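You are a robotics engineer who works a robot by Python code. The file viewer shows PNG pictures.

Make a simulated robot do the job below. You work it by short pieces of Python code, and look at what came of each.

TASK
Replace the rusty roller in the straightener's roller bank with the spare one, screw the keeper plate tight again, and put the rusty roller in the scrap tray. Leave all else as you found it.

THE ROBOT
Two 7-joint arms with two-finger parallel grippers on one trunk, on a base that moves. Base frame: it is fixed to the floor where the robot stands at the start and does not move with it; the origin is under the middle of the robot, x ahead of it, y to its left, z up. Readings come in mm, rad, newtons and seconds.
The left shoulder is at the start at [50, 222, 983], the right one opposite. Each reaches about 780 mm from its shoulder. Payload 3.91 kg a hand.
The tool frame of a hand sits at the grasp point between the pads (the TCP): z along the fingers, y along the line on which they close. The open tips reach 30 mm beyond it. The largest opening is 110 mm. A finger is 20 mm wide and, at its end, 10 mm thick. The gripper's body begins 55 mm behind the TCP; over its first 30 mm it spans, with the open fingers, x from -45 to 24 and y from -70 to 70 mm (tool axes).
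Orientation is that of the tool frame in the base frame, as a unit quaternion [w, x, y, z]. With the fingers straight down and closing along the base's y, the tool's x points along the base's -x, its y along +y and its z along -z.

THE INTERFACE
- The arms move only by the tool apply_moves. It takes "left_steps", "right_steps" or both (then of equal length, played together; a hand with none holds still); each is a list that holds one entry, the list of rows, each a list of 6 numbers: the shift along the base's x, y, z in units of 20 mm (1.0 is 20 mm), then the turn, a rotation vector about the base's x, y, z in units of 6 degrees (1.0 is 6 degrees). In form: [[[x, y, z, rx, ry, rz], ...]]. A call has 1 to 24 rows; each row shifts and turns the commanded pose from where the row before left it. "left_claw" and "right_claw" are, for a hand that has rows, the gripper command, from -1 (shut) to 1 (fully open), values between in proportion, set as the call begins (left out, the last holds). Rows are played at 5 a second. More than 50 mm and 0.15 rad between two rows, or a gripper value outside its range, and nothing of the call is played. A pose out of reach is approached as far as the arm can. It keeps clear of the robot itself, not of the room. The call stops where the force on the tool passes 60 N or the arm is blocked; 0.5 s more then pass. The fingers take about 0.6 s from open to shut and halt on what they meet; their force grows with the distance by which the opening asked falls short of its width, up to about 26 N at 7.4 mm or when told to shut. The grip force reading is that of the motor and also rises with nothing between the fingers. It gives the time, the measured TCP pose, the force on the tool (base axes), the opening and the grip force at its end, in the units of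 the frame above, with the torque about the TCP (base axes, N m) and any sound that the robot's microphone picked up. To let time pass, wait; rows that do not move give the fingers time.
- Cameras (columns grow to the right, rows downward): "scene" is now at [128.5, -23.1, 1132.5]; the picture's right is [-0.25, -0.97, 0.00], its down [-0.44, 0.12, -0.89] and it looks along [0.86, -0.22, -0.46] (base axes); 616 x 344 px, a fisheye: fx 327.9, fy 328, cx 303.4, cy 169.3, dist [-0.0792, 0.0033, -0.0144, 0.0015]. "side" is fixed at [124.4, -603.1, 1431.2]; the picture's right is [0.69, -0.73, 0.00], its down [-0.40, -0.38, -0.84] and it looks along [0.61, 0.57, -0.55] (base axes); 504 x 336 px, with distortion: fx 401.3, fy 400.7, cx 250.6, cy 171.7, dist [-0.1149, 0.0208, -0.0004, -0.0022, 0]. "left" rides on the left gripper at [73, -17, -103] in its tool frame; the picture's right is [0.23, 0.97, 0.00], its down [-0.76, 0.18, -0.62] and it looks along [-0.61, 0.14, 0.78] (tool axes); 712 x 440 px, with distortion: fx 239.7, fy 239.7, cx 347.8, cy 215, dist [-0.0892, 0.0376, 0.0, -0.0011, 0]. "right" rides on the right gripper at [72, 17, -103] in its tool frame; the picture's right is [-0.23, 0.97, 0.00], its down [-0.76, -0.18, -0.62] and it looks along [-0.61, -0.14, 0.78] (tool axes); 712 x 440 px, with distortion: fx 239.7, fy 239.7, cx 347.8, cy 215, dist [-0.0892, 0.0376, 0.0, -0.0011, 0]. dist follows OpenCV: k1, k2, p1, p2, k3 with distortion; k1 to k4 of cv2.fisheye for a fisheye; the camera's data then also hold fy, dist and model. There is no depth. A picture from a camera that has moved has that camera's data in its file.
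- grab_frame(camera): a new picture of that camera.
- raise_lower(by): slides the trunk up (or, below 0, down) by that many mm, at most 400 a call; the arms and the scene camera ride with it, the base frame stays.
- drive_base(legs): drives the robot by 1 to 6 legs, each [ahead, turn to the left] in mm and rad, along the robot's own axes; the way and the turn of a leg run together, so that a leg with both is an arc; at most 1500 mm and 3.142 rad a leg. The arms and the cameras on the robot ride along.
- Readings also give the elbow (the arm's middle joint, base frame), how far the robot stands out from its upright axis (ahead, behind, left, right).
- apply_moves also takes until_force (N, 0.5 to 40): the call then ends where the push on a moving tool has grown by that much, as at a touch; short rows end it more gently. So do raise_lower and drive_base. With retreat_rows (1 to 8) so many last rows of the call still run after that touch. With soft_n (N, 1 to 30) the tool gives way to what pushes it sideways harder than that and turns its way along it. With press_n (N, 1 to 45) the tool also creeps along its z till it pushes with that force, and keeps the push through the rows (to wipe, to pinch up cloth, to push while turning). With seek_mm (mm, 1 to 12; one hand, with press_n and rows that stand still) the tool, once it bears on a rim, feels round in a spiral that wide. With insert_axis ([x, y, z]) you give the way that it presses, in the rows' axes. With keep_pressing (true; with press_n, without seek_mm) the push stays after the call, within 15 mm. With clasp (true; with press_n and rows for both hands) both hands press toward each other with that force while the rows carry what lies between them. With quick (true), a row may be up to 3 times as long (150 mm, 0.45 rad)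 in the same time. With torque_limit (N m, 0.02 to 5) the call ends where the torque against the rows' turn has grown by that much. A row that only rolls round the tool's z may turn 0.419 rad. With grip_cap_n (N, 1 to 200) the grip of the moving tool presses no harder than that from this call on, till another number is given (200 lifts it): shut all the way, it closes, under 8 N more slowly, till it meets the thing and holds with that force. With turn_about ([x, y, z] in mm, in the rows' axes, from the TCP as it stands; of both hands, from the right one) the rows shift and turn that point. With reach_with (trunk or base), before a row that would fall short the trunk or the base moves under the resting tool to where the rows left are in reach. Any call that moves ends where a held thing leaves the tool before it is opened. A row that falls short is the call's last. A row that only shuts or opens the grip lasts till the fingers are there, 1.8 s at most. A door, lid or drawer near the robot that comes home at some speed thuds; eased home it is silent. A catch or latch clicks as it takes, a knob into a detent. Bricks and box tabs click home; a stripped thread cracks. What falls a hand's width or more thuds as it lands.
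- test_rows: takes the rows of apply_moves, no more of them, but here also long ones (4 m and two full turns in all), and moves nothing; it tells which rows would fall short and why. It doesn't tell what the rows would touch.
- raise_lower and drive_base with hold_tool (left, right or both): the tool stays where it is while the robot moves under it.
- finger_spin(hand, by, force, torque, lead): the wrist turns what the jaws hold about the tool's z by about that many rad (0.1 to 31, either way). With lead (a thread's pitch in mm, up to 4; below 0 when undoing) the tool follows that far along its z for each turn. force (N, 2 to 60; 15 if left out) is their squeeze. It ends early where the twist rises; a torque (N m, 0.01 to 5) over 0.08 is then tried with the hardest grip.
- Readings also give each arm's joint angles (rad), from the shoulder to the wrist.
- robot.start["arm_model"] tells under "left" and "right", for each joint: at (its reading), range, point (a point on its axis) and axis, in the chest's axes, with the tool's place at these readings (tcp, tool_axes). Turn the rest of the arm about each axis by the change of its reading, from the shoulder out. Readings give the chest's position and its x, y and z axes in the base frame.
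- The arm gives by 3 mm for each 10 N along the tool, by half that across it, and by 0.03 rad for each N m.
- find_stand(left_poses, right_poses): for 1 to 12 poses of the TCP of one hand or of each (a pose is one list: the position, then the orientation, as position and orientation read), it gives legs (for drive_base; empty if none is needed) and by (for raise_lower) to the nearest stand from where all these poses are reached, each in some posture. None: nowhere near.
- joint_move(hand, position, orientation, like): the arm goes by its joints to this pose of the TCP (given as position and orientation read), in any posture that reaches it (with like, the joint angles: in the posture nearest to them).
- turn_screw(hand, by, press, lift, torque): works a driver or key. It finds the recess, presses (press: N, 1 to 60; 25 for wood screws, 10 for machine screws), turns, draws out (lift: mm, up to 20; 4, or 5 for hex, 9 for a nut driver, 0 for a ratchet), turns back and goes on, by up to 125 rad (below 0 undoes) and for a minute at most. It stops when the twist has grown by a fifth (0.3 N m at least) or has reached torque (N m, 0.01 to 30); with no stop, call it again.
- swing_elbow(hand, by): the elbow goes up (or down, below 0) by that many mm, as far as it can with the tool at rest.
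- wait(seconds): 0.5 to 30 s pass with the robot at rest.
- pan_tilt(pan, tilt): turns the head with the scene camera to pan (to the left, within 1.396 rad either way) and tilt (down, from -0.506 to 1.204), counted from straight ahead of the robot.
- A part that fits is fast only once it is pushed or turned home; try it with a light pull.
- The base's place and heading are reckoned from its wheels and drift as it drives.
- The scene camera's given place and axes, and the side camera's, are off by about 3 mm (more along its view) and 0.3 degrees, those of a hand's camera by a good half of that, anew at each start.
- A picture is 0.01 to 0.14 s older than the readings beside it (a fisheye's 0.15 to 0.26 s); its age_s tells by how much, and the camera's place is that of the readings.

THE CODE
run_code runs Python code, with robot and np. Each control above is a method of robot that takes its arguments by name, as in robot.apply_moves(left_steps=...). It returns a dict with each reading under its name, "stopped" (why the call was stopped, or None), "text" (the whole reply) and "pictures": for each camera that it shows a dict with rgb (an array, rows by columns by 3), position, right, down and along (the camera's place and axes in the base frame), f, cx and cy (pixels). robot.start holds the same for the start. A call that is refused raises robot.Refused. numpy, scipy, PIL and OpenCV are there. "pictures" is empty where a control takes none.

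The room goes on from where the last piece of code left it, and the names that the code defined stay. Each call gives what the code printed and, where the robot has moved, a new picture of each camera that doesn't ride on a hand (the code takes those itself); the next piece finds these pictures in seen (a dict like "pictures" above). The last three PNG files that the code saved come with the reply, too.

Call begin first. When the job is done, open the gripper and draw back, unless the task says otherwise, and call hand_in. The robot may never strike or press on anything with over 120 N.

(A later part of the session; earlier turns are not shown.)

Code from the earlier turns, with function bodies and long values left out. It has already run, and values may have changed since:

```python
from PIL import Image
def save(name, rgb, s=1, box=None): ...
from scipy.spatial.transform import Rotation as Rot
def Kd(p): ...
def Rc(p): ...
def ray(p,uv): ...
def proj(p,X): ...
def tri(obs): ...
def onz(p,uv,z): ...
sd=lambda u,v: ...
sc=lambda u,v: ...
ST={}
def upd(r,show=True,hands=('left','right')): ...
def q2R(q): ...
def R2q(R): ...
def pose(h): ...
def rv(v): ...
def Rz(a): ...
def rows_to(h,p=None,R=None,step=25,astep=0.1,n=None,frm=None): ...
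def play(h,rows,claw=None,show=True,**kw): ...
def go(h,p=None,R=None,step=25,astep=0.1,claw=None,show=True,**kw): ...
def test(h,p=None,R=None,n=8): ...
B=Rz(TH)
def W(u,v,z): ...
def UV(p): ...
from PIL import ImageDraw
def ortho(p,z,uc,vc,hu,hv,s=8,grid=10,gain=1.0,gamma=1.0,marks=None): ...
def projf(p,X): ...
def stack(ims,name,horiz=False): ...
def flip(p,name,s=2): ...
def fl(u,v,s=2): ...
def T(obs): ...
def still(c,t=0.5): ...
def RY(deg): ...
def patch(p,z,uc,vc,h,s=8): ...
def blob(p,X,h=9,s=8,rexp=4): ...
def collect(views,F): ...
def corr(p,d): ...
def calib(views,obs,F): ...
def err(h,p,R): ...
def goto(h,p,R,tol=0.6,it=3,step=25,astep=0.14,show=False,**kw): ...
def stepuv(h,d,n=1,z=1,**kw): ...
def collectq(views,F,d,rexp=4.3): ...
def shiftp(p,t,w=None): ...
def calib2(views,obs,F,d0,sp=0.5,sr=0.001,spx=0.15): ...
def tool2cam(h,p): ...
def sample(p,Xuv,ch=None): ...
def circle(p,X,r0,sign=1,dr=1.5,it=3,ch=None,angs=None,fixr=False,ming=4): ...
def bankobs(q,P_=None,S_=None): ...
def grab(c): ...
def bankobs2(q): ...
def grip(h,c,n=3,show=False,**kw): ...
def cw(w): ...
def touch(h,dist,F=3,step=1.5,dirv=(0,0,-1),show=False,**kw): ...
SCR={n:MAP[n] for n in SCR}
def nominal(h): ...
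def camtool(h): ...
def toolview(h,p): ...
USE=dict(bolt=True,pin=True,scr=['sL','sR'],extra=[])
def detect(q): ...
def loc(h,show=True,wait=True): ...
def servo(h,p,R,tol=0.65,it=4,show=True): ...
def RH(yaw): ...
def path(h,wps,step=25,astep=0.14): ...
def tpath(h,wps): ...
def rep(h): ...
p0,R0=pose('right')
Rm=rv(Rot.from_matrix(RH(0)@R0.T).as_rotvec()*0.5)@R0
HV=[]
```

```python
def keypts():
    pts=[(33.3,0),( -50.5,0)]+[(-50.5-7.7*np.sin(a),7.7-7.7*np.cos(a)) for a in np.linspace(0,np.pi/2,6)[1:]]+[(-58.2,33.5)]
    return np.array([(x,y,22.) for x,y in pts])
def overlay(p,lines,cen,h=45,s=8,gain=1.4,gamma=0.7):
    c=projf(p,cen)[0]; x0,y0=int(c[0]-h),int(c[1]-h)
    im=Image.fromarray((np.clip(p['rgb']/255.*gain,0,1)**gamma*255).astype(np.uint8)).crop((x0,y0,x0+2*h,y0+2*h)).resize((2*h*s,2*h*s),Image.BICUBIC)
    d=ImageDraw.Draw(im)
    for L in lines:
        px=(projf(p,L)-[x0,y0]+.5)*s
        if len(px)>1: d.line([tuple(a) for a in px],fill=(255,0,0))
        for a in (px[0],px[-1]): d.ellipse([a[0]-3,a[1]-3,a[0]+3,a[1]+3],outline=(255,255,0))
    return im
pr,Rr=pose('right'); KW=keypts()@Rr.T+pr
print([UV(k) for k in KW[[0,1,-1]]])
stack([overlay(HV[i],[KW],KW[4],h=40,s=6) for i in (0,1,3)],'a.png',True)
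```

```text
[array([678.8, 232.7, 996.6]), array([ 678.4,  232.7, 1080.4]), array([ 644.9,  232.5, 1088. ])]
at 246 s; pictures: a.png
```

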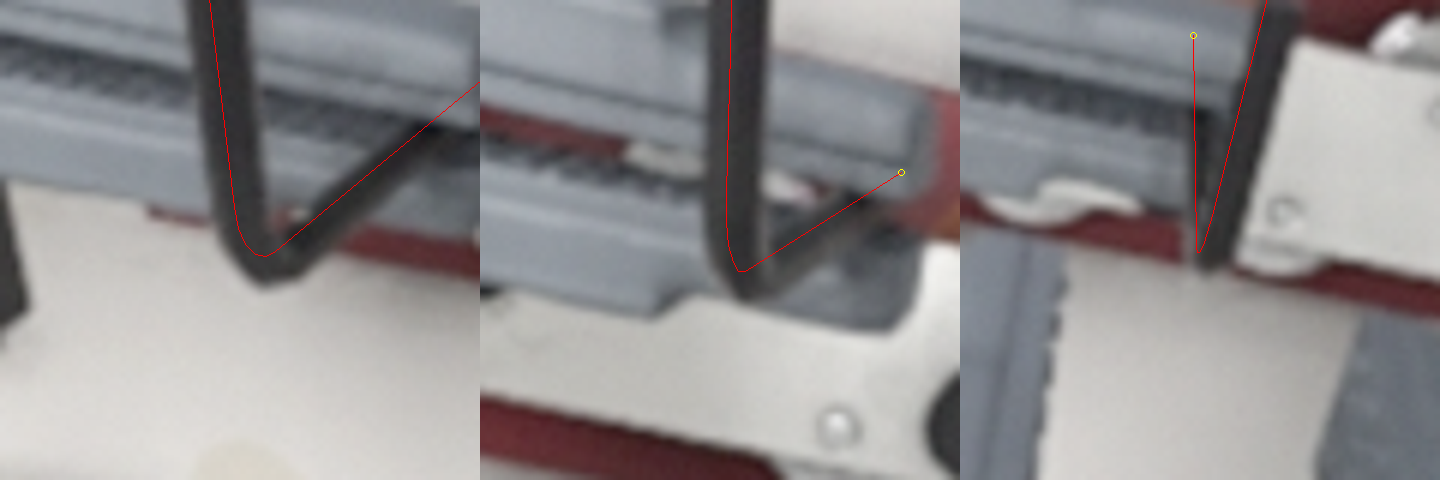

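```python
stepuv('left',[0.3,1.0,0])
stepuv('left',[0,0,-55.5],n=14,until_force=4); rep('left'); rep('right')
def tview(h): 
    return toolview(h,still(h))
def tortho(t,z,xc=0,yc=0,hx=25,hy=25,s=14,**kw):
    # picture of the tool plane z; up=+x(tool), left=+y(tool) mirrored to bench call
    q=dict(t); q['position']=B@t['position']
    for k in('right','down','along'): q[k]=B@t[k]
    return ortho(q,z,xc,yc,hx,hy,s,grid=5,**kw)
t=tview('left')
pl,Rl=pose('left'); pr,Rr=pose('right'); KT=(keypts()@Rr.T+pr-pl)@Rl; print(KT[[0,1,-1]].round(1))
stack([overlay(t,[KT,np.array([(-10,16,30),(10,16,30),(10,16,-20.)]),np.array([(-10,-16,30),(10,-16,30),(10,-16,-20.)])],KT[2],h=60,s=6),tortho(t,-7.5,15,0,25,25,gain=1.5,gamma=.7)],'a.png',True)
```

```text
left [ 681.1  231.6 1079.5] elbow [ 559.8  492.9 1250.4] [2.354, 0.237, -1.808, 1.524, -0.815, 1.604, -1.957] w 29.9 F [-0.5, -0.3, 0.0] chest [ 303.   213.3 1043.5]
right [ 678.8  210.7 1029.9] elbow [ 548.1 -233.5 1035.4] [1.518, 0.955, -1.557, 2.101, -0.019, 0.414, 1.545] w 4.7 F [0.1, -0.4, -0.3] chest [ 303.   213.3 1043.5]
[[ 2.1  0.7 83.1]
 [ 2.4  1.2 -0.7]
 [35.9  1.1 -8.2]]
at 251 s; pictures: scene, side, a.png
```

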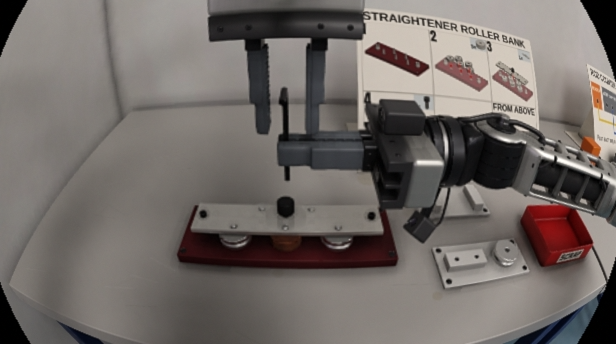

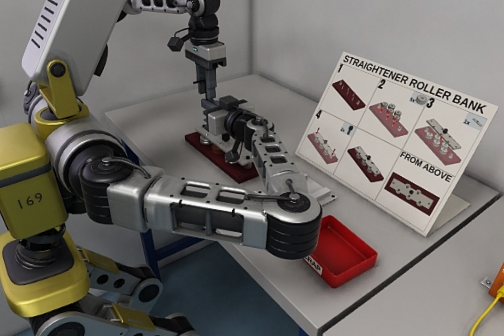

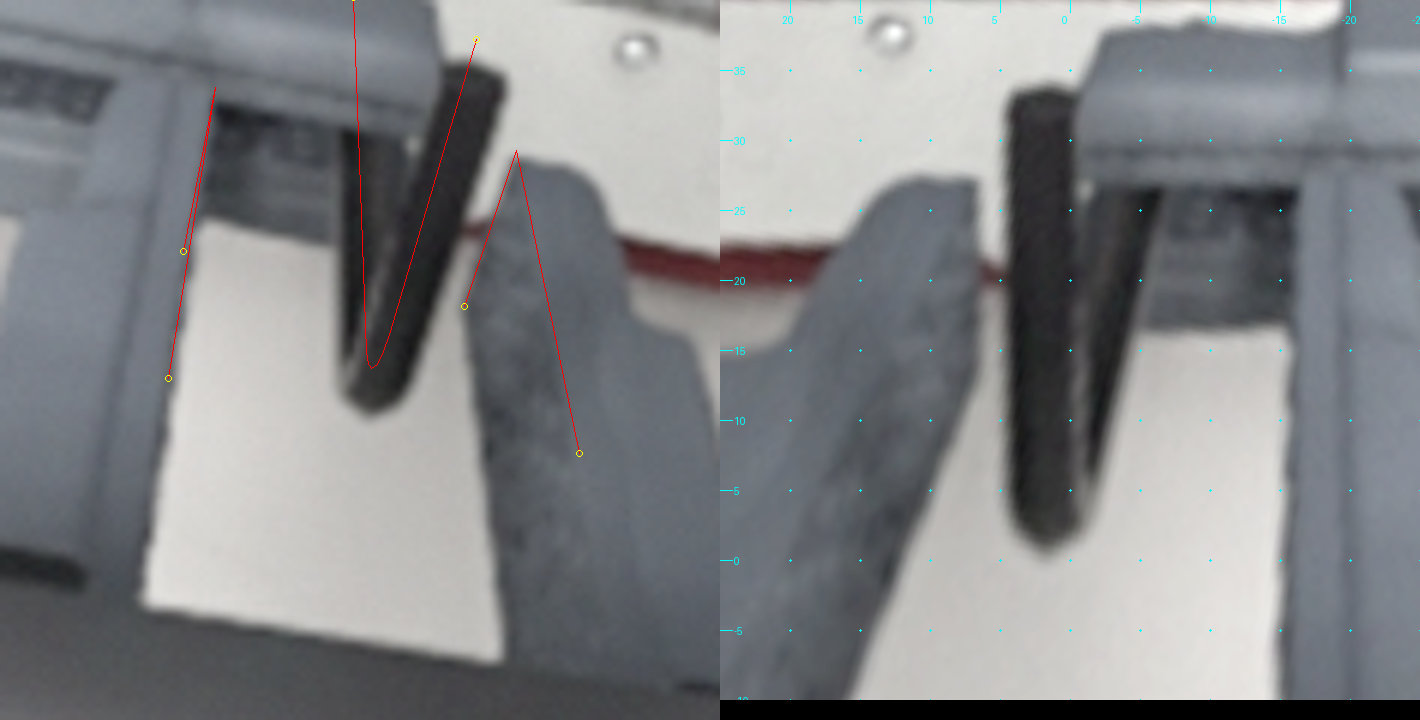

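```python
stepuv('left',[0.5,1.7,0],z=2)
grip('left',cw(14),3)
t=tview('left'); rep('left')
pl,Rl=pose('left'); KT=(keypts()@Rr.T+pr-pl)@Rl; print(KT[[0,1,-1]].round(1))
stack([tortho(t,-7.8,15,0,25,25,gain=1.5,gamma=.7),tortho(t,30,0,0,25,25,gain=1.5,gamma=.7)],'a.png',True)
```

```text
left [ 679.8  233.6 1079.3] elbow [ 558.8  494.6 1247. ] [2.356, 0.244, -1.808, 1.529, -0.817, 1.604, -1.958] w 13.7 F [-0.1, -0.8, 0.2] chest [ 303.   213.3 1043.5]
[[ 0.9 -1.4 82.7]
 [ 1.2 -0.8 -1.1]
 [34.7 -0.9 -8.7]]
at 253 s; pictures: scene, side, a.png
```

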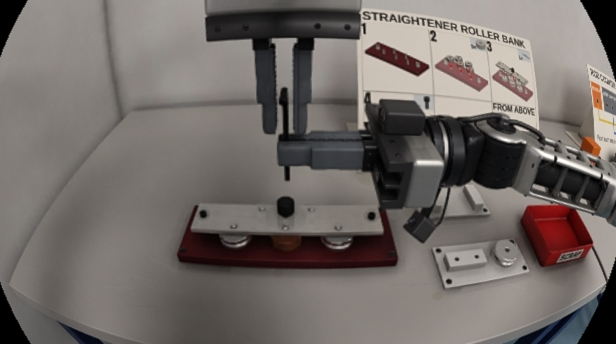

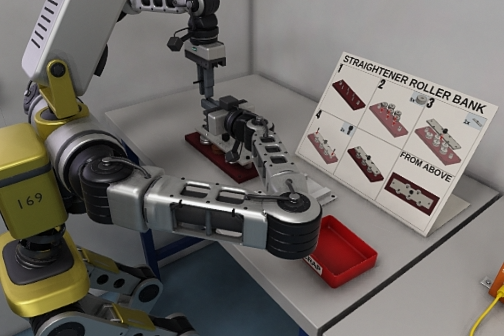

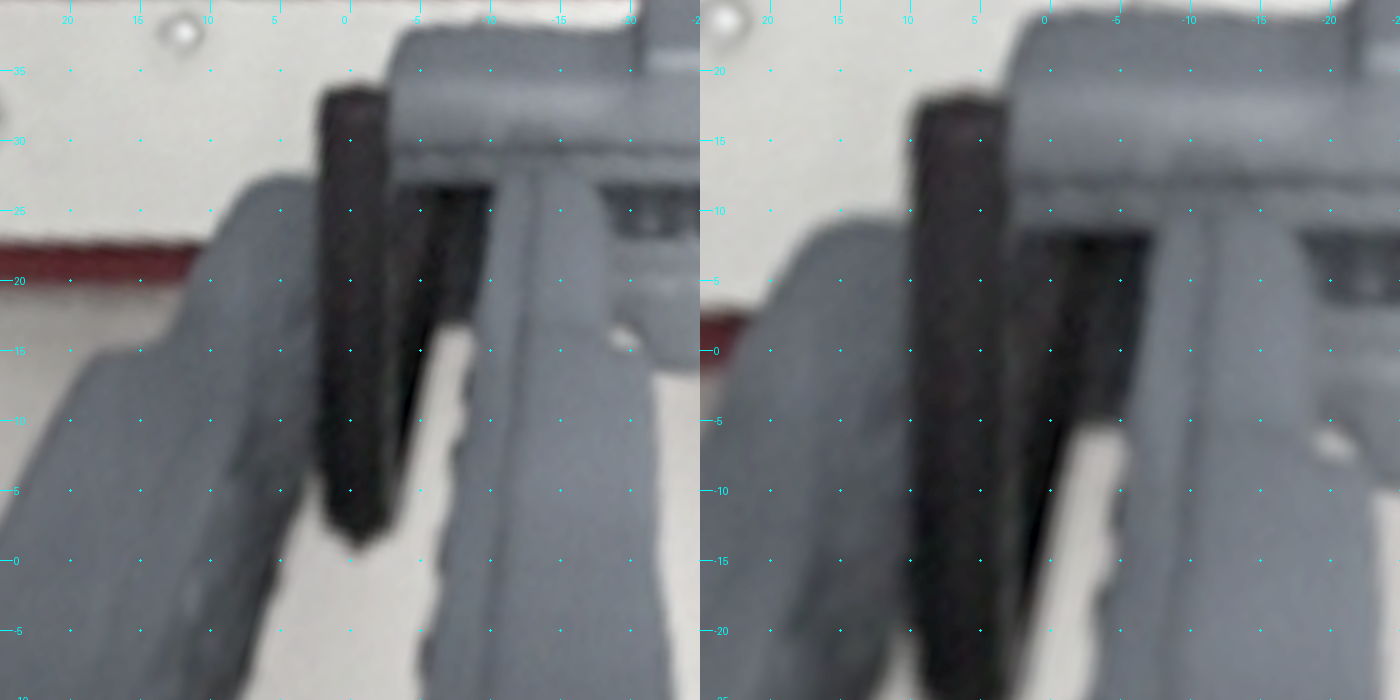

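```python
r=grip('left',-1,5); upd(r)
HO=dict(left=pose('left'),right=pose('right'),jl=ST['left_joint angles'],jr=ST['right_joint angles'])
if 3<r['left_width']<6.5 and r['left_grasp_force']>20:
    grip('right',cw(24),4); stepuv('right',[0,-40,0],n=5); rep('left')
    t=tview('left'); TK0=t; pr_=grab('right'); sc_=grab('scene')
    stack([tortho(t,-7.8,15,0,25,25,gain=1.5,gamma=.7),tortho(t,83,0,0,25,25,gain=1.5,gamma=.7)],'a.png',True)
    save('b.png',pr_['rgb'],2)
```

```text
l p [710.7, 107.3, 1079.4] q [-0.001, 0.09, 0.996, 0.0] F [0.3, -0.7, 0.8] T [-0.11, 0.04, 0.02] w 4.6 g 25.4
r p [705.6, 85.2, 1029.9] q [0.543, -0.454, 0.541, 0.454] F [0.0, 0.4, -1.0] T [0.1, -0.03, 0.04] w 4.7 g 25.8
   {'time_s': 254.2, "left joints allow a turn about the tool's z of": [1.222, -5.411]}
left [ 679.8  233.5 1079.2] elbow [ 560.4  495.8 1248.2] [2.356, 0.244, -1.808, 1.529, -0.817, 1.604, -1.958] w 4.6 F [-0.4, -0.7, -0.3] chest [ 303.1  213.2 1043.5]
at 257 s; pictures: scene, side, a.png, b.png
```

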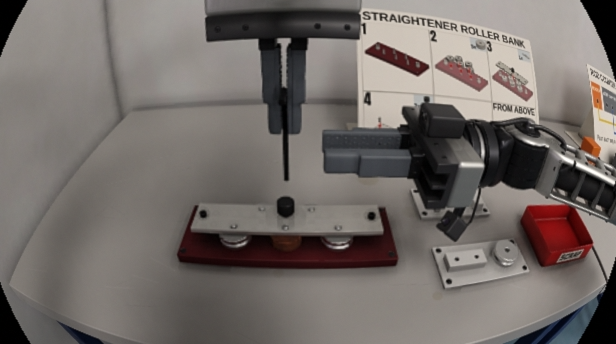

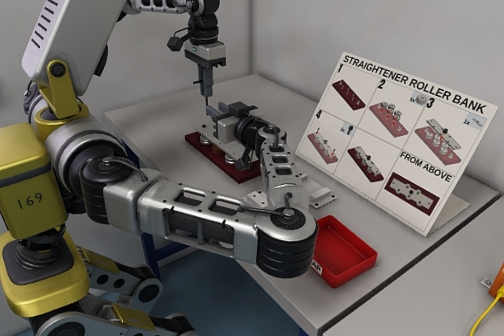

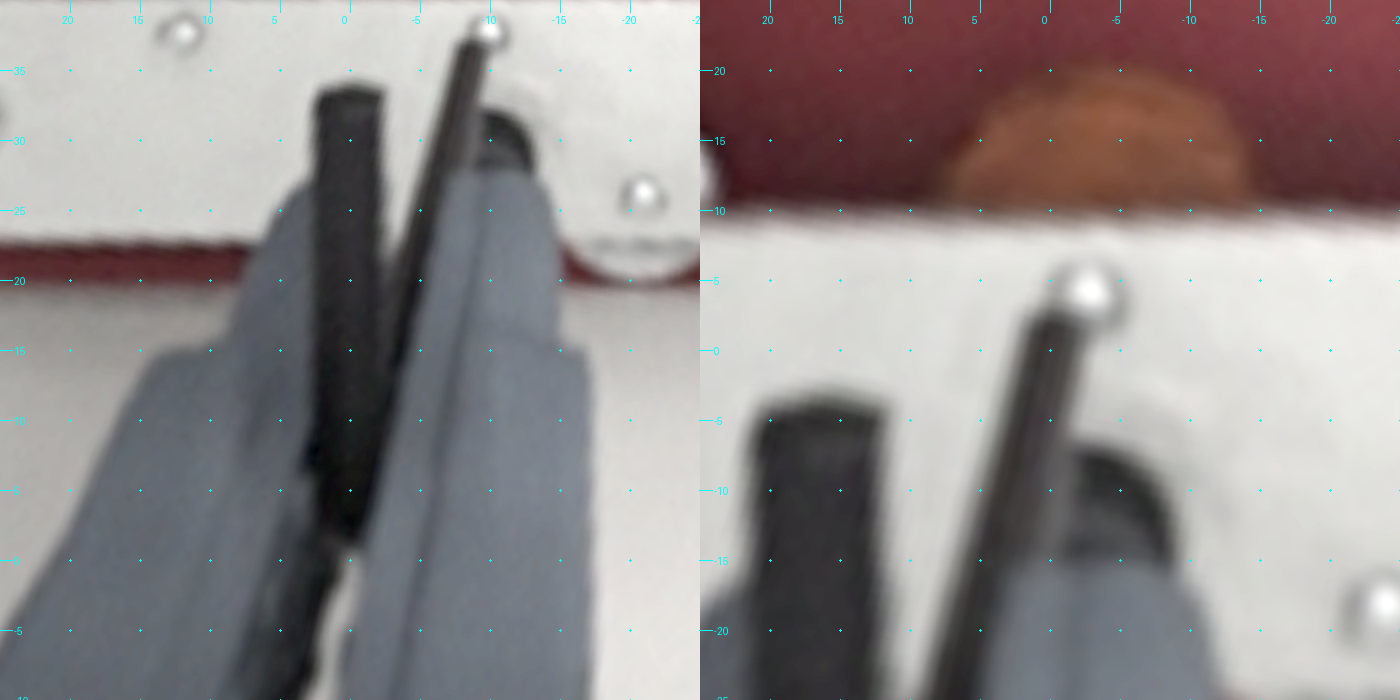

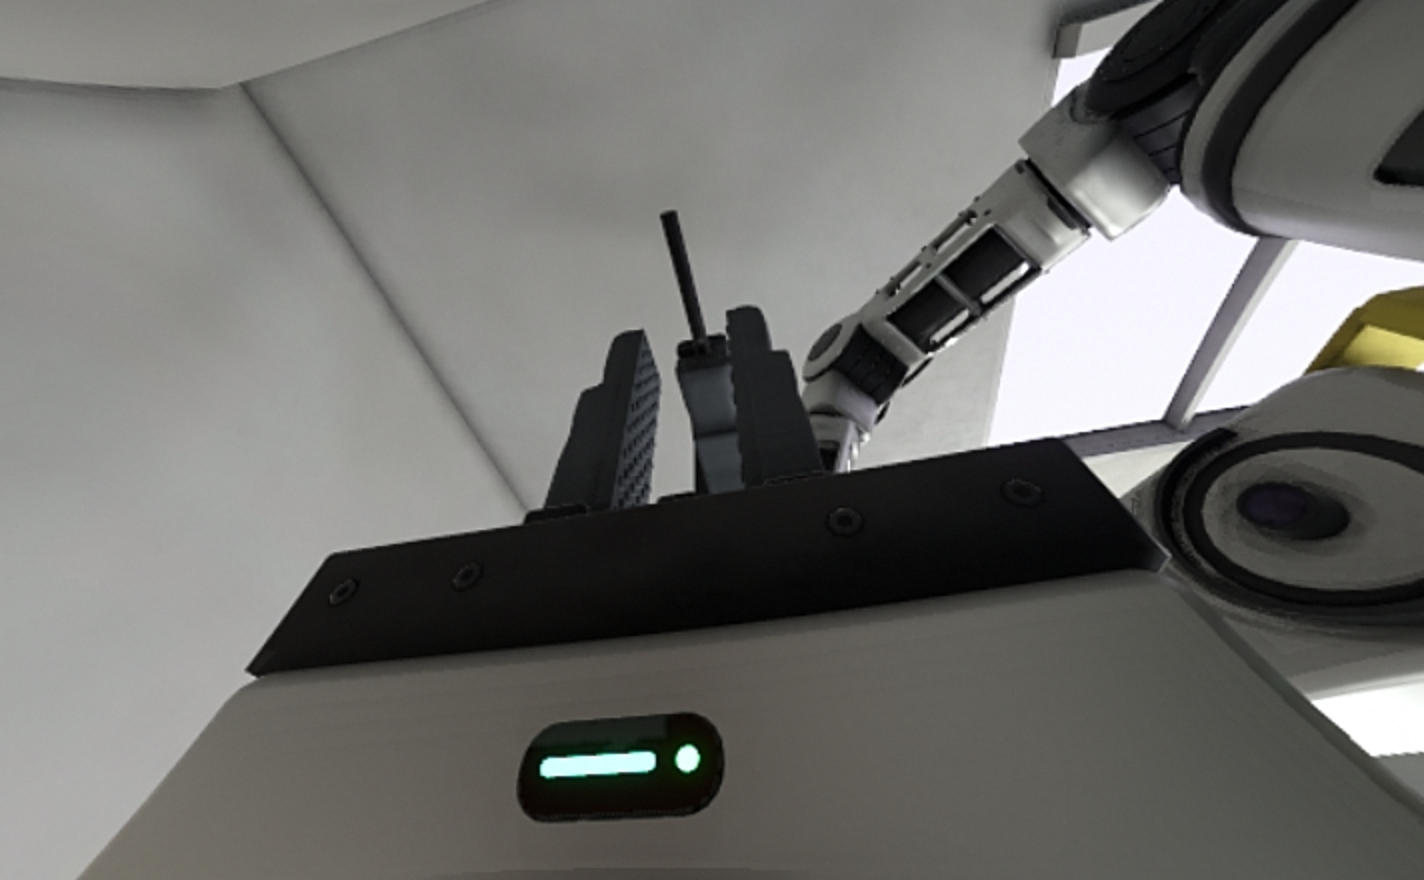

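```python
go('right',W(680,120,1030),RH(0),show=False)
go('right',W(670,20,1040),Rm,astep=0.12,show=False)
go('right',W(660,-60,1040),RY(-240),astep=0.12,show=False)
go('right',W(640,-130,1040),RY(-90),astep=0.14,show=False); rep('right')
TIP=np.array([0.2,-0.3,83.0])
go('left',W(728,348,1030),RY(90),astep=0.14,show=False)
q=loc('left')
def overscrew(n,yaw,gap,ztop=907.0):
    R=RY(yaw); return W(SCR[n][0],SCR[n][1],ztop+gap)-R@TIP,R
p,R=overscrew('sL',90,7); go('left',p,R,step=6,show=False)
USE.update(scr=[])
q=servo('left',p,R); rep('left')
stack([ortho(q,907,SCR['sL'][0],SCR['sL'][1],25,25,14,grid=5,gain=1.5,gamma=.7,marks=[(SCR['sL'][0],SCR['sL'][1],5)]),tortho(toolview('left',q),83,0,0,25,25,gain=1.5,gamma=.7)],'a.png',True)
```

```text
right [ 638.2 -129.  1038.5] elbow [ 439.  -288.1 1092. ] [2.197, 1.319, -1.614, 1.962, -1.185, 2.025, -0.826] w 23.7 F [0.3, 0.3, -0.1] chest [ 302.3  213.8 1042.9]
left true [ 726.6  348.1 1031.9] read [ 728.9  349.2 1030.9] zaxis [-0.     0.005 -1.   ] xaxis [ 0.002 -1.    -0.005] (3, array([-2.4,  0.3,  0.2]), 0.06)
left servo [728.2 348.9 997.5] err [-0.1 -0.1 -0.5] [ 0.003 -0.     0.001] n 1
left [729.3 349.4 997. ] elbow [ 540.3  560.6 1236.1] [2.41, 0.468, -2.218, 1.702, -0.852, 1.346, -0.689] w 4.6 F [-0.1, -0.2, 0.1] chest [ 300.7  213.7 1042.1]
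at 273 s; pictures: scene, side, a.png
```

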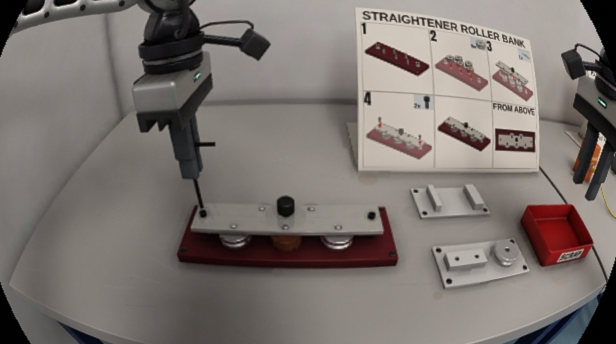

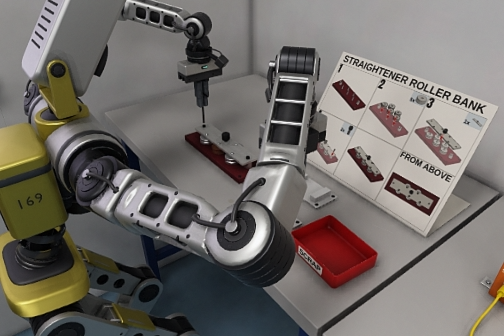

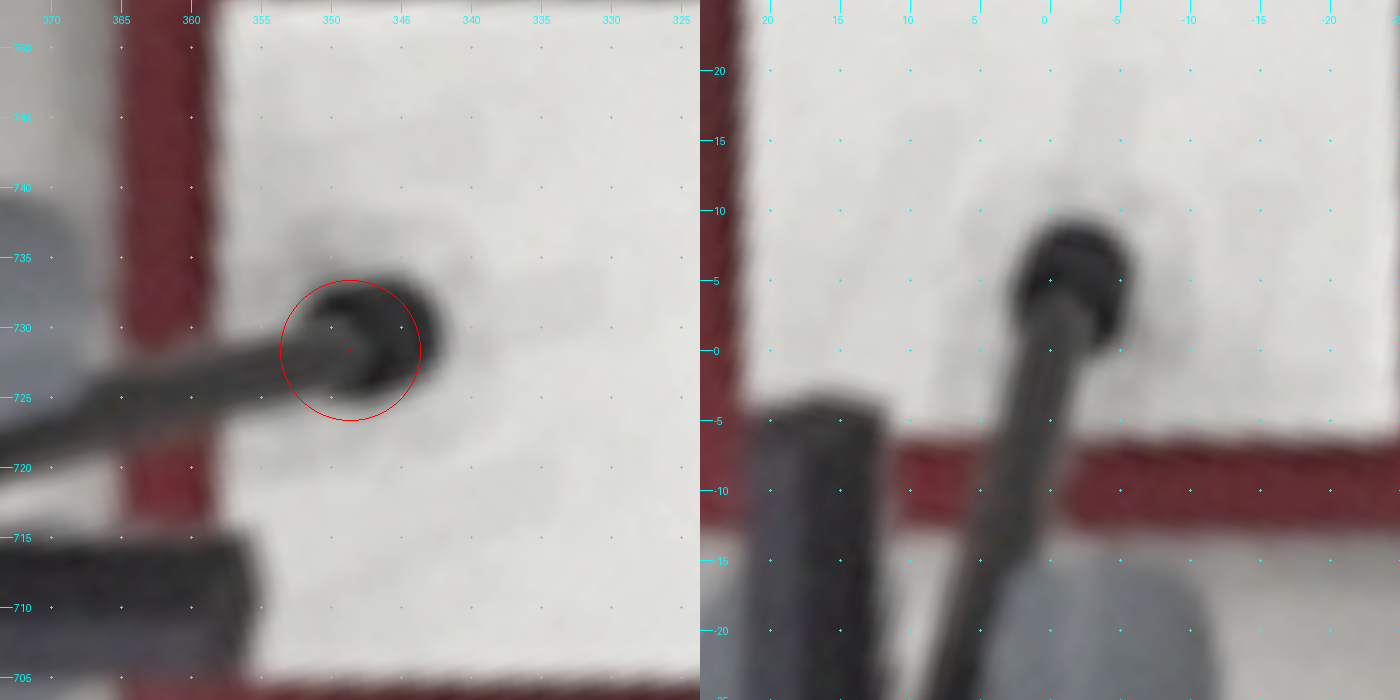

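```python
r=robot.turn_screw(hand='left',by=-2.0,press=10,lift=5); upd(r,hands=('left',)); print(r['text'])
q=loc('left')
stack([tortho(toolview('left',q),-7.8,15,0,25,25,gain=1.5,gamma=.7),tortho(toolview('left',q),83,0,0,25,25,gain=1.5,gamma=.7)],'a.png',True)
```

```text
l p [780.2, 213.2, 988.1] q [0.004, 0.916, 0.402, -0.002] F [0.5, -1.2, 0.6] T [-0.04, -0.08, -0.01] w 4.6 g 26.2
   {'time_s': 294.3, 'turned': -1.99}
time_s: 294.3
left_position: [780.2, 213.2, 988.1]
left_orientation: [0.004, 0.916, 0.402, -0.002]
left_ft_force: [0.5, -1.2, 0.6]
left_ft_torque: [-0.04, -0.08, -0.01]
left_width: 4.6
left_grasp_force: 26.2
left_joint angles: [2.608, 0.258, -2.564, 1.719, -0.529, 1.126, 1.653]
left_elbow: [592.1, 406.3, 1285.6]
right_position: [605.0, -242.2, 1038.4]
right_orientation: [-0.002, 0.768, 0.64, 0.0]
right_ft_force: [-0.5, -0.5, 0.4]
right_ft_torque: [-0.01, 0.02, -0.01]
right_width: 23.7
right_grasp_force: 0.1
right_joint angles: [2.196, 1.319, -1.616, 1.962, -1.189, 2.021, -0.824]
right_elbow: [379.2, -361.9, 1098.3]
trunk travel left (down, up): [-285.0, 197.0]
robot x, y, heading: [334.4, 154.9, -0.162]
stands out: [489.0, 293.0, 353.0, 568.0]
chest position: [334.3, 156.0, 1042.0]
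chest axes: [[0.9868, -0.1619, -0.0001], [0.1619, 0.9868, 0.0001], [0.0001, -0.0001, 1.0]]
head pan, tilt: [-0.002, 0.6]
turned: -1.99
left true [729.2 348.5 988. ] read [729.1 350.1 988. ] zaxis [ 0.    -0.007 -1.   ] xaxis [ 0.533  0.846 -0.006] (1, array([ 0.3, -0.3,  0.3]), 0.03)
at 295 s; pictures: scene, side, a.png
```

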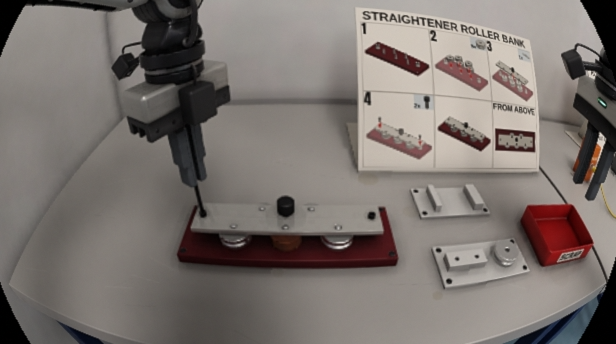

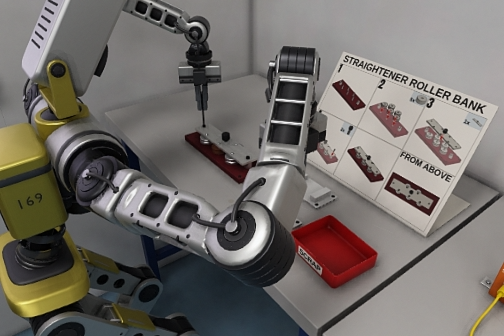

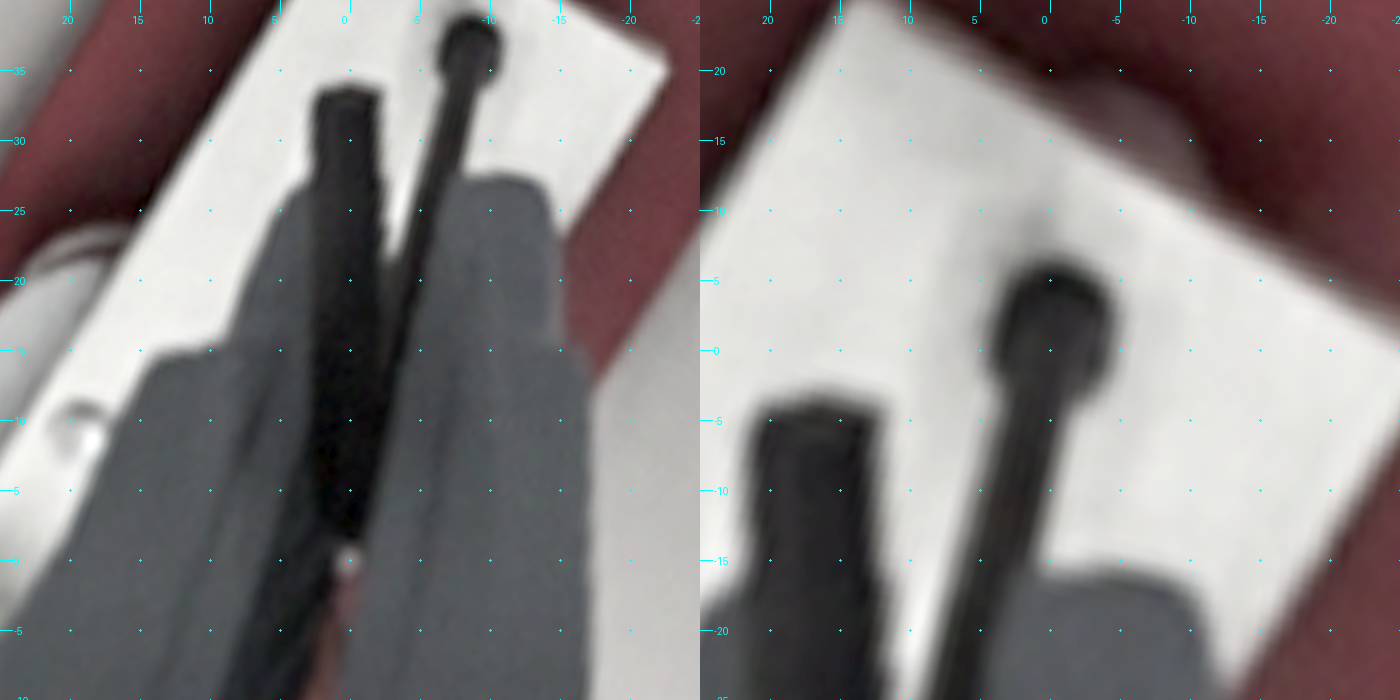

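```python
def twist(h,ang,n,tip=TIP,z=2,**kw):
    # ang about world +z (positive undoes)
    p,R=pose(h); ta=[float(x) for x in R@tip]
    rows=[[0,0,0,0,0,float(ang/n/np.radians(6))]]*n+[[0]*6]*z
    return play(h,rows,show=False,turn_about=ta,**kw)
def yawof(h): 
    x=B.T@pose(h)[1][:,0]; return round(float(np.degrees(np.arctan2(-x[1],-x[0]))),1)
def ftm(h): return {k:v for k,v in ST.items() if 'mean' in k and h in k}
for k in range(5):
    r=twist('left',0.1,2,z=3); print(yawof('left'),UV(pose('left')[0]),r['left_ft_force'],r['left_ft_torque'],r['left_width'])
print(r['text'])
```

```text
-116.7 [729.  349.9 988.1] [-0.4, 0.0, 0.2] [-0.02, -0.03, -0.03] 4.6
-110.7 [729.1 349.9 988.2] [0.1, -0.1, 1.1] [-0.03, -0.01, -0.03] 4.6
-105.0 [728.7 349.9 988.2] [1.3, -0.3, -0.9] [-0.04, -0.11, 0.01] 4.6
-99.4 [729.2 347.9 987.1] [0.8, 1.2, -0.1] [0.06, -0.06, -0.03] 4.6
-93.8 [729.4 348.2 987.1] [0.4, 0.2, 0.5] [0.03, -0.03, 0.01] 4.6
time_s: 300.3
left_position: [780.2, 211.2, 987.1]
left_orientation: [0.001, 0.789, 0.615, -0.001]
left_ft_force: [0.4, 0.2, 0.5]
left_mean force: [0.63, 0.25, -0.43]
left_ft_torque: [0.03, -0.03, 0.01]
left_width: 4.6
left_grasp_force: 26.2
left_joint angles: [2.522, 0.36, -2.417, 1.717, -0.693, 1.206, 2.279]
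left_elbow: [612.2, 430.2, 1265.7]
right_position: [604.9, -242.1, 1038.1]
right_orientation: [-0.001, 0.768, 0.64, -0.001]
right_ft_force: [-0.1, -0.8, 1.3]
right_mean force: [0.21, 0.23, -0.24]
right_ft_torque: [-0.03, -0.02, -0.01]
right_width: 23.7
right_grasp_force: 0.1
right_joint angles: [2.196, 1.319, -1.616, 1.963, -1.189, 2.021, -0.824]
right_elbow: [379.2, -361.9, 1098.3]
left joints allow a turn about the tool's z of: [5.585, -0.698]
trunk travel left (down, up): [-285.0, 197.0]
robot x, y, heading: [334.4, 154.9, -0.162]
stands out: [487.0, 293.0, 384.0, 568.0]
chest position: [337.2, 156.2, 1043.8]
chest axes: [[0.9868, -0.1619, 0.0], [0.1619, 0.9868, 0.0], [0.0, 0.0, 1.0]]
head pan, tilt: [-0.002, 0.6]
at 300 s; pictures: scene, side
```

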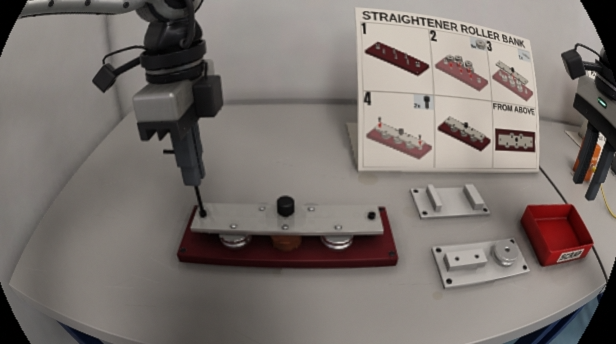

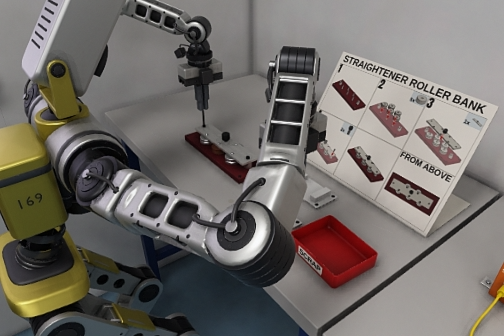

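```python
stepuv('left',[0,0,8],n=4); stepuv('left',[0,0,40],n=3); print(ST['left_width'],ST['left_ft_force'])
go('left',W(728,348,1035),RY(170),astep=0.14,show=False)
go('left',W(728,300,1035),RY(90),astep=0.14,show=False)
go('left',W(730,132,1030),RY(60),astep=0.14,show=False); rep('left')
p,R=overscrew('sR',60,7); go('left',p,R,step=6,show=False)
USE.update(bolt=True)
q=servo('left',p,R); rep('left')
stack([ortho(q,904,SCR['sR'][0],SCR['sR'][1],25,25,14,grid=5,marks=[(SCR['sR'][0],SCR['sR'][1],5)]),tortho(toolview('left',q),83,0,0,25,25)],'a.png',True)
```

```text
4.6 [0.0, 0.1, -0.6]
left [ 728.1  132.  1029.3] elbow [ 614.   391.3 1174. ] [2.035, -0.096, -1.611, 1.121, -1.117, 1.693, -0.869] w 4.6 F [-0.7, -0.5, -0.1] chest [ 303.6  214.4 1043.5]
left servo [729.6 132.2 996.7] err [0.2 0.5 0.3] [ 0.001  0.002 -0.001] n 0
left [731.  132.6 996.6] elbow [ 621.2  398.2 1157.3] [1.983, -0.079, -1.641, 1.18, -1.154, 1.634, -0.855] w 4.6 F [-0.2, -0.2, -0.8] chest [ 303.6  214.3 1043.5]
at 312 s; pictures: scene, side, a.png
```

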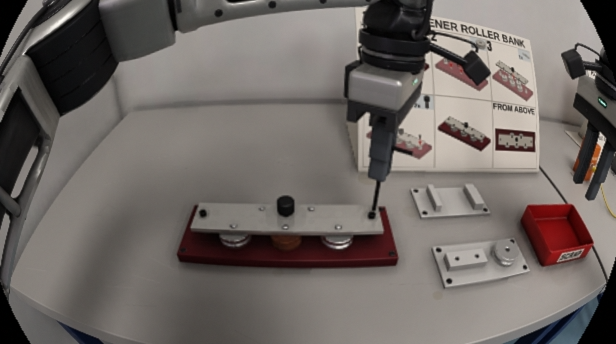

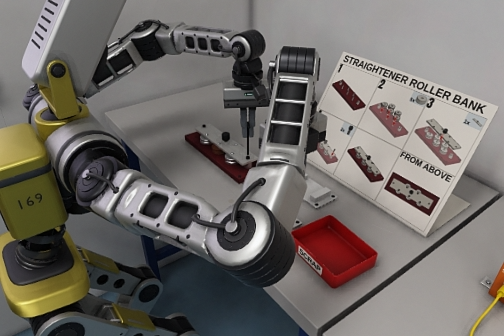

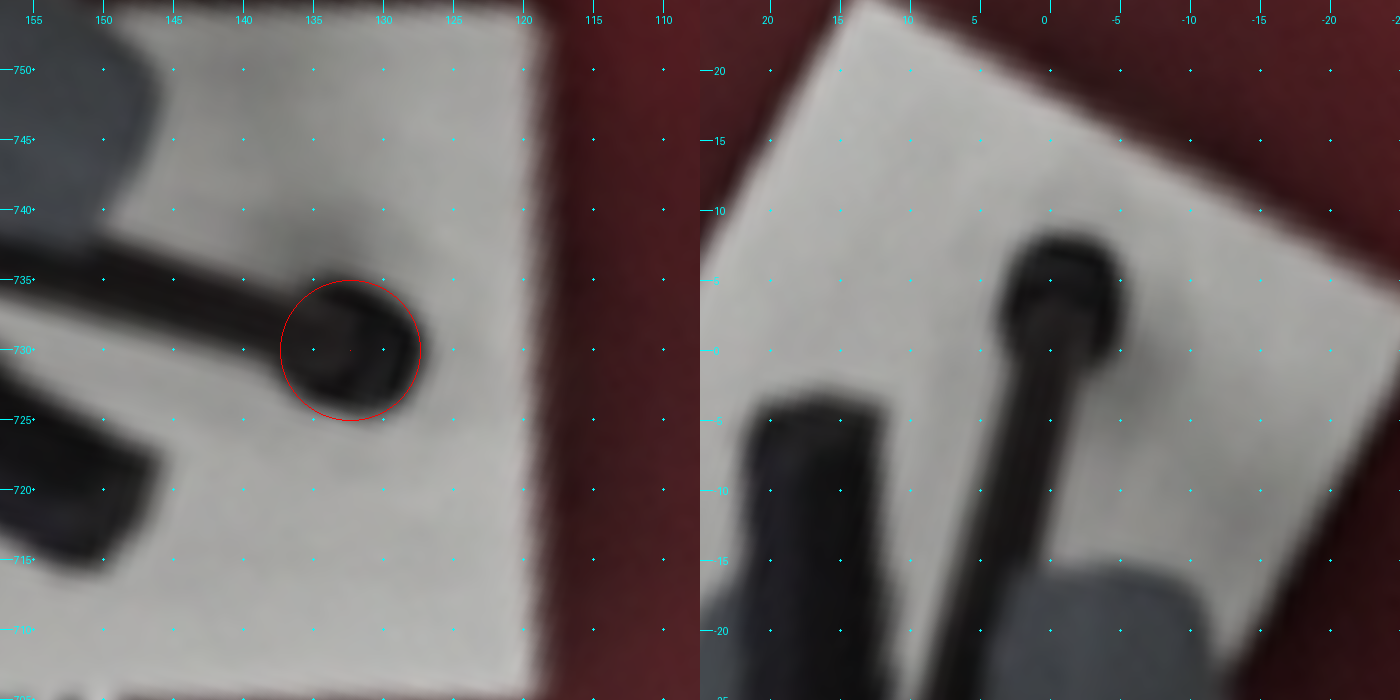

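```python
r=robot.turn_screw(hand='left',by=0.5,press=10,lift=5,torque=0.12); upd(r,hands=('left',)); rep('left'); print(yawof('left'))
q=loc('left')
stack([tortho(toolview('left',q),-7.8,15,0,25,25),tortho(toolview('left',q),83,0,0,25,25)],'a.png',True)
```

```text
l p [743.2, 0.0, 985.2] q [-0.001, 0.981, -0.193, -0.002] F [0.5, -0.9, -0.2] T [-0.02, 0.0, -0.03] w 4.6 g 26.5
   {'time_s': 337.7, 'turned': 0.489}
left [731.1 133.8 985.2] elbow [ 607.1  391.  1186.2] [2.101, -0.099, -1.841, 1.192, -0.958, 1.501, 0.97] w 4.6 F [0.5, -0.9, -0.2] chest [ 303.   213.2 1042. ]
168.1
left true [729.8 132.  987.2] read [731.1 133.7 985.1] zaxis [-0.004  0.003 -1.   ] xaxis [ 0.98  -0.2   -0.004] (8, array([-2.1, -0.4,  1.5]), 0.06)
at 338 s; pictures: scene, side, a.png
```

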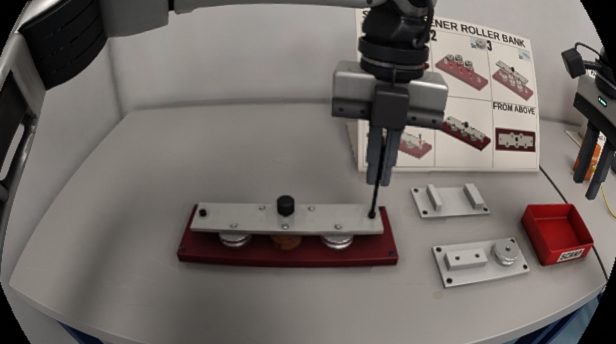

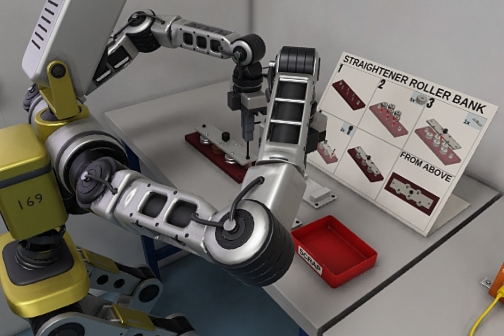

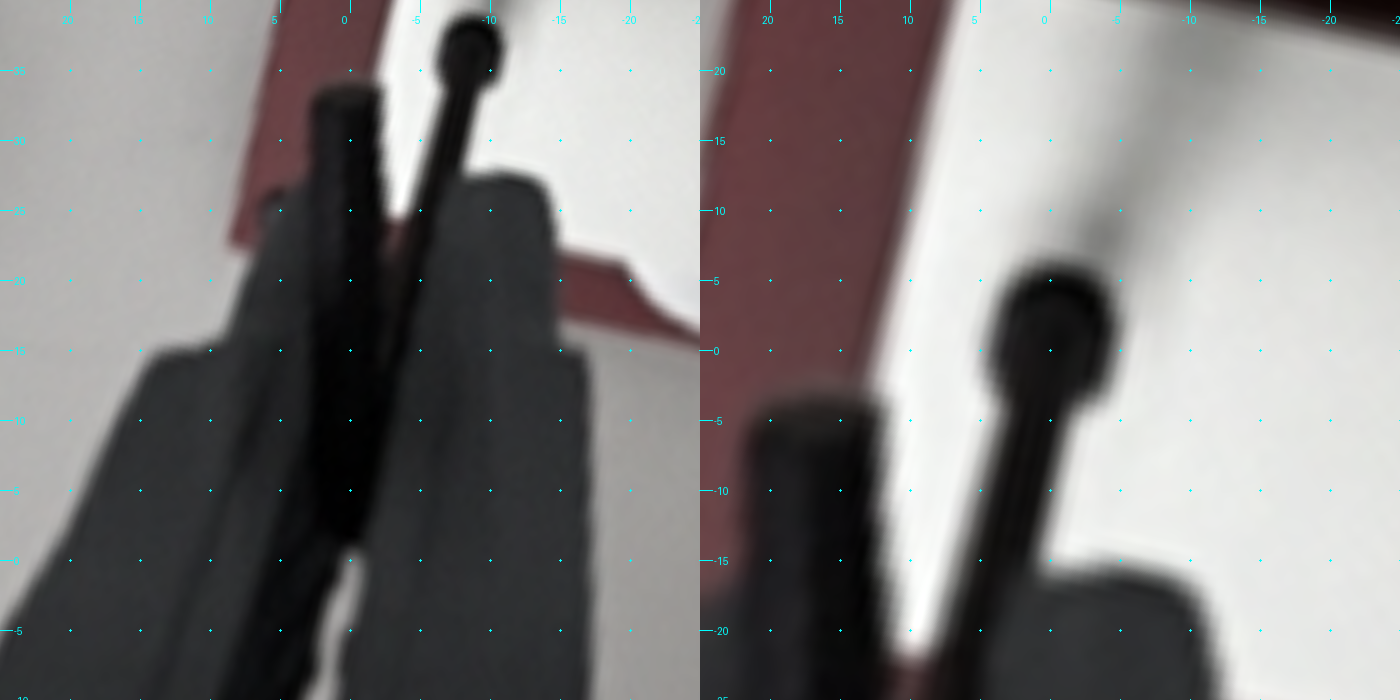

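```python
def tq(h='left'): print(yawof(h),UV(pose(h)[0]),ST[h+'_ft_force'],ST[h+'_ft_torque'],ST[h+'_width'],ST[h+'_grasp_force'],ST.get('stopped'),{k:v for k,v in r.items() if 'sound' in k or 'hear' in k})
for k in range(10):
    r=twist('left',-0.04,1,z=2); tq()
    if abs(r['left_ft_torque'][2])>0.15: break
```

```text
166.0 [731.2 133.8 985.1] [0.6, -1.8, -0.8] [-0.12, -0.01, 0.02] 4.6 26.1 None {}
163.7 [731.1 133.6 985.1] [-0.7, -1.6, -1.2] [-0.16, 0.03, 0.0] 4.6 26.0 None {}
161.3 [731.2 133.8 985.1] [0.3, -1.3, -0.2] [-0.15, 0.04, 0.02] 4.6 26.0 None {}
159.3 [730.6 132.7 987. ] [-0.7, -0.8, -0.2] [-0.12, 0.03, 0.02] 4.6 26.0 None {}
156.8 [730.6 132.9 987. ] [-0.1, -0.4, 0.0] [-0.04, -0.01, 0.03] 4.6 26.1 None {}
154.7 [730.7 132.6 987. ] [0.2, -0.1, 0.3] [-0.02, 0.01, 0.06] 4.6 25.7 None {}
152.3 [730.6 132.5 987. ] [-0.4, -0.4, -0.8] [-0.02, 0.03, 0.05] 4.6 25.9 None {}
149.8 [730.6 133.  987. ] [-0.9, -1.6, -0.8] [-0.18, 0.02, 0.06] 4.6 25.7 None {}
147.8 [730.6 132.5 987. ] [0.6, -0.9, -0.2] [-0.11, 0.01, 0.06] 4.6 25.7 None {}
145.3 [730.6 132.9 987. ] [0.6, -1.4, -0.6] [-0.18, 0.04, 0.09] 4.6 25.6 None {}
at 345 s; pictures: scene, side
```

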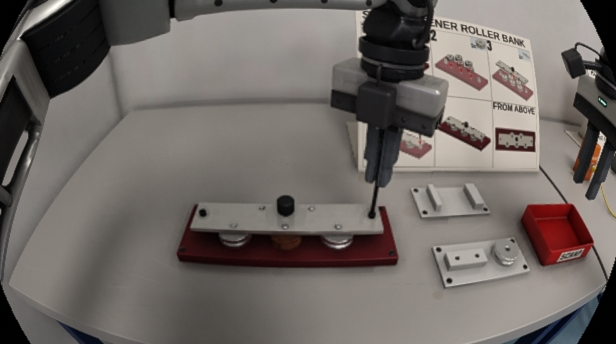

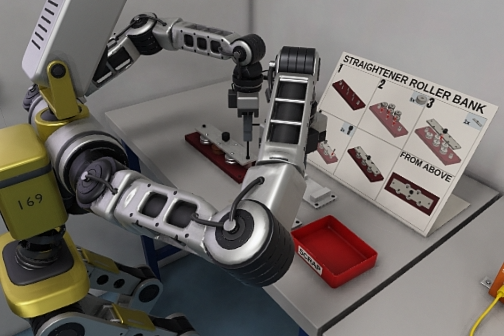

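```python
for k in range(24):
    r=twist('left',-0.07,1,z=2); tq()
    if abs(r['left_ft_torque'][2])>0.3 or r['left_width']>5.2: break
q=loc('left')
stack([tortho(toolview('left',q),-7.8,15,0,25,25),tortho(toolview('left',q),83,0,0,25,25)],'a.png',True)
```

```text
141.2 [730.7 132.8 987. ] [-0.9, -0.4, -2.1] [-0.11, -0.02, 0.06] 4.6 25.9 None {}
137.4 [730.7 132.6 987. ] [-0.9, -1.5, -0.2] [-0.11, 0.05, 0.1] 4.6 26.4 None {}
133.3 [731.4 133.6 987.2] [-1.5, -0.6, 0.2] [-0.14, 0.14, 0.1] 4.6 25.8 None {}
129.3 [730.5 132.7 986.4] [-0.2, -0.4, -0.2] [-0.07, 0.08, 0.07] 4.7 26.0 None {}
125.4 [730.5 132.6 986.4] [-1.3, -0.1, 0.4] [-0.12, 0.18, 0.09] 4.7 25.7 None {}
121.4 [730.3 132.6 986.4] [-1.5, -1.1, -0.7] [-0.18, 0.07, 0.09] 4.7 25.9 None {}
117.4 [730.3 132.4 986.4] [-0.2, -1.8, -0.2] [-0.12, 0.02, 0.11] 4.7 26.1 None {}
113.3 [730.2 132.5 986.4] [-1.3, 0.1, 0.5] [-0.05, 0.05, 0.16] 4.7 26.1 None {}
109.3 [730.4 132.6 986.4] [-3.2, 0.1, 0.1] [0.0, 0.08, 0.15] 4.7 25.7 None {}
105.3 [730.3 132.7 986.4] [-1.8, 1.0, 2.6] [-0.01, 0.1, 0.15] 4.7 26.8 None {}
101.5 [730.2 132.6 986.4] [-1.9, 0.1, 2.9] [-0.05, 0.14, 0.22] 4.7 25.8 None {}
97.5 [730.1 132.7 986.4] [-1.4, -0.5, 0.1] [-0.07, 0.16, 0.2] 4.7 26.0 None {}
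93.2 [729.6 133.6 986.4] [-1.9, -1.9, -0.6] [-0.13, 0.16, 0.2] 4.7 25.8 None {}
89.3 [731.4 133.2 986.3] [-2.4, -0.6, -0.5] [-0.02, 0.19, 0.22] 5.0 26.5 None {}
85.4 [730.9 132.8 986.3] [-2.3, 1.0, 0.3] [-0.02, 0.11, 0.17] 5.1 25.5 None {}
81.4 [730.9 133.  986.3] [-3.5, 1.3, 2.8] [0.06, 0.23, 0.2] 5.1 25.2 None {}
77.3 [730.5 133.8 986. ] [-0.4, 0.1, 0.2] [0.04, 0.11, 0.17] 5.1 25.6 None {}
73.3 [730.3 133.9 986. ] [-1.2, 0.5, -0.7] [0.07, 0.14, 0.28] 5.1 26.3 None {}
69.4 [730.4 133.9 986. ] [-0.8, 0.2, 0.1] [0.04, 0.19, 0.29] 4.9 26.1 None {}
65.4 [730.5 134.  986. ] [-1.9, 0.7, 1.0] [0.04, 0.25, 0.28] 5.2 26.6 None {}
61.3 [730.  134.2 986. ] [-1.3, -0.2, 0.6] [0.07, 0.21, 0.22] 5.7 26.0 None {}
left true [728.9 133.4 987.4] read [730.  134.2 986. ] zaxis [ 0.003  0.006 -1.   ] xaxis [-0.48  -0.877 -0.007] (3, array([-0.8,  0.9,  0.8]), 0.14)
at 361 s; pictures: scene, side, a.png
```

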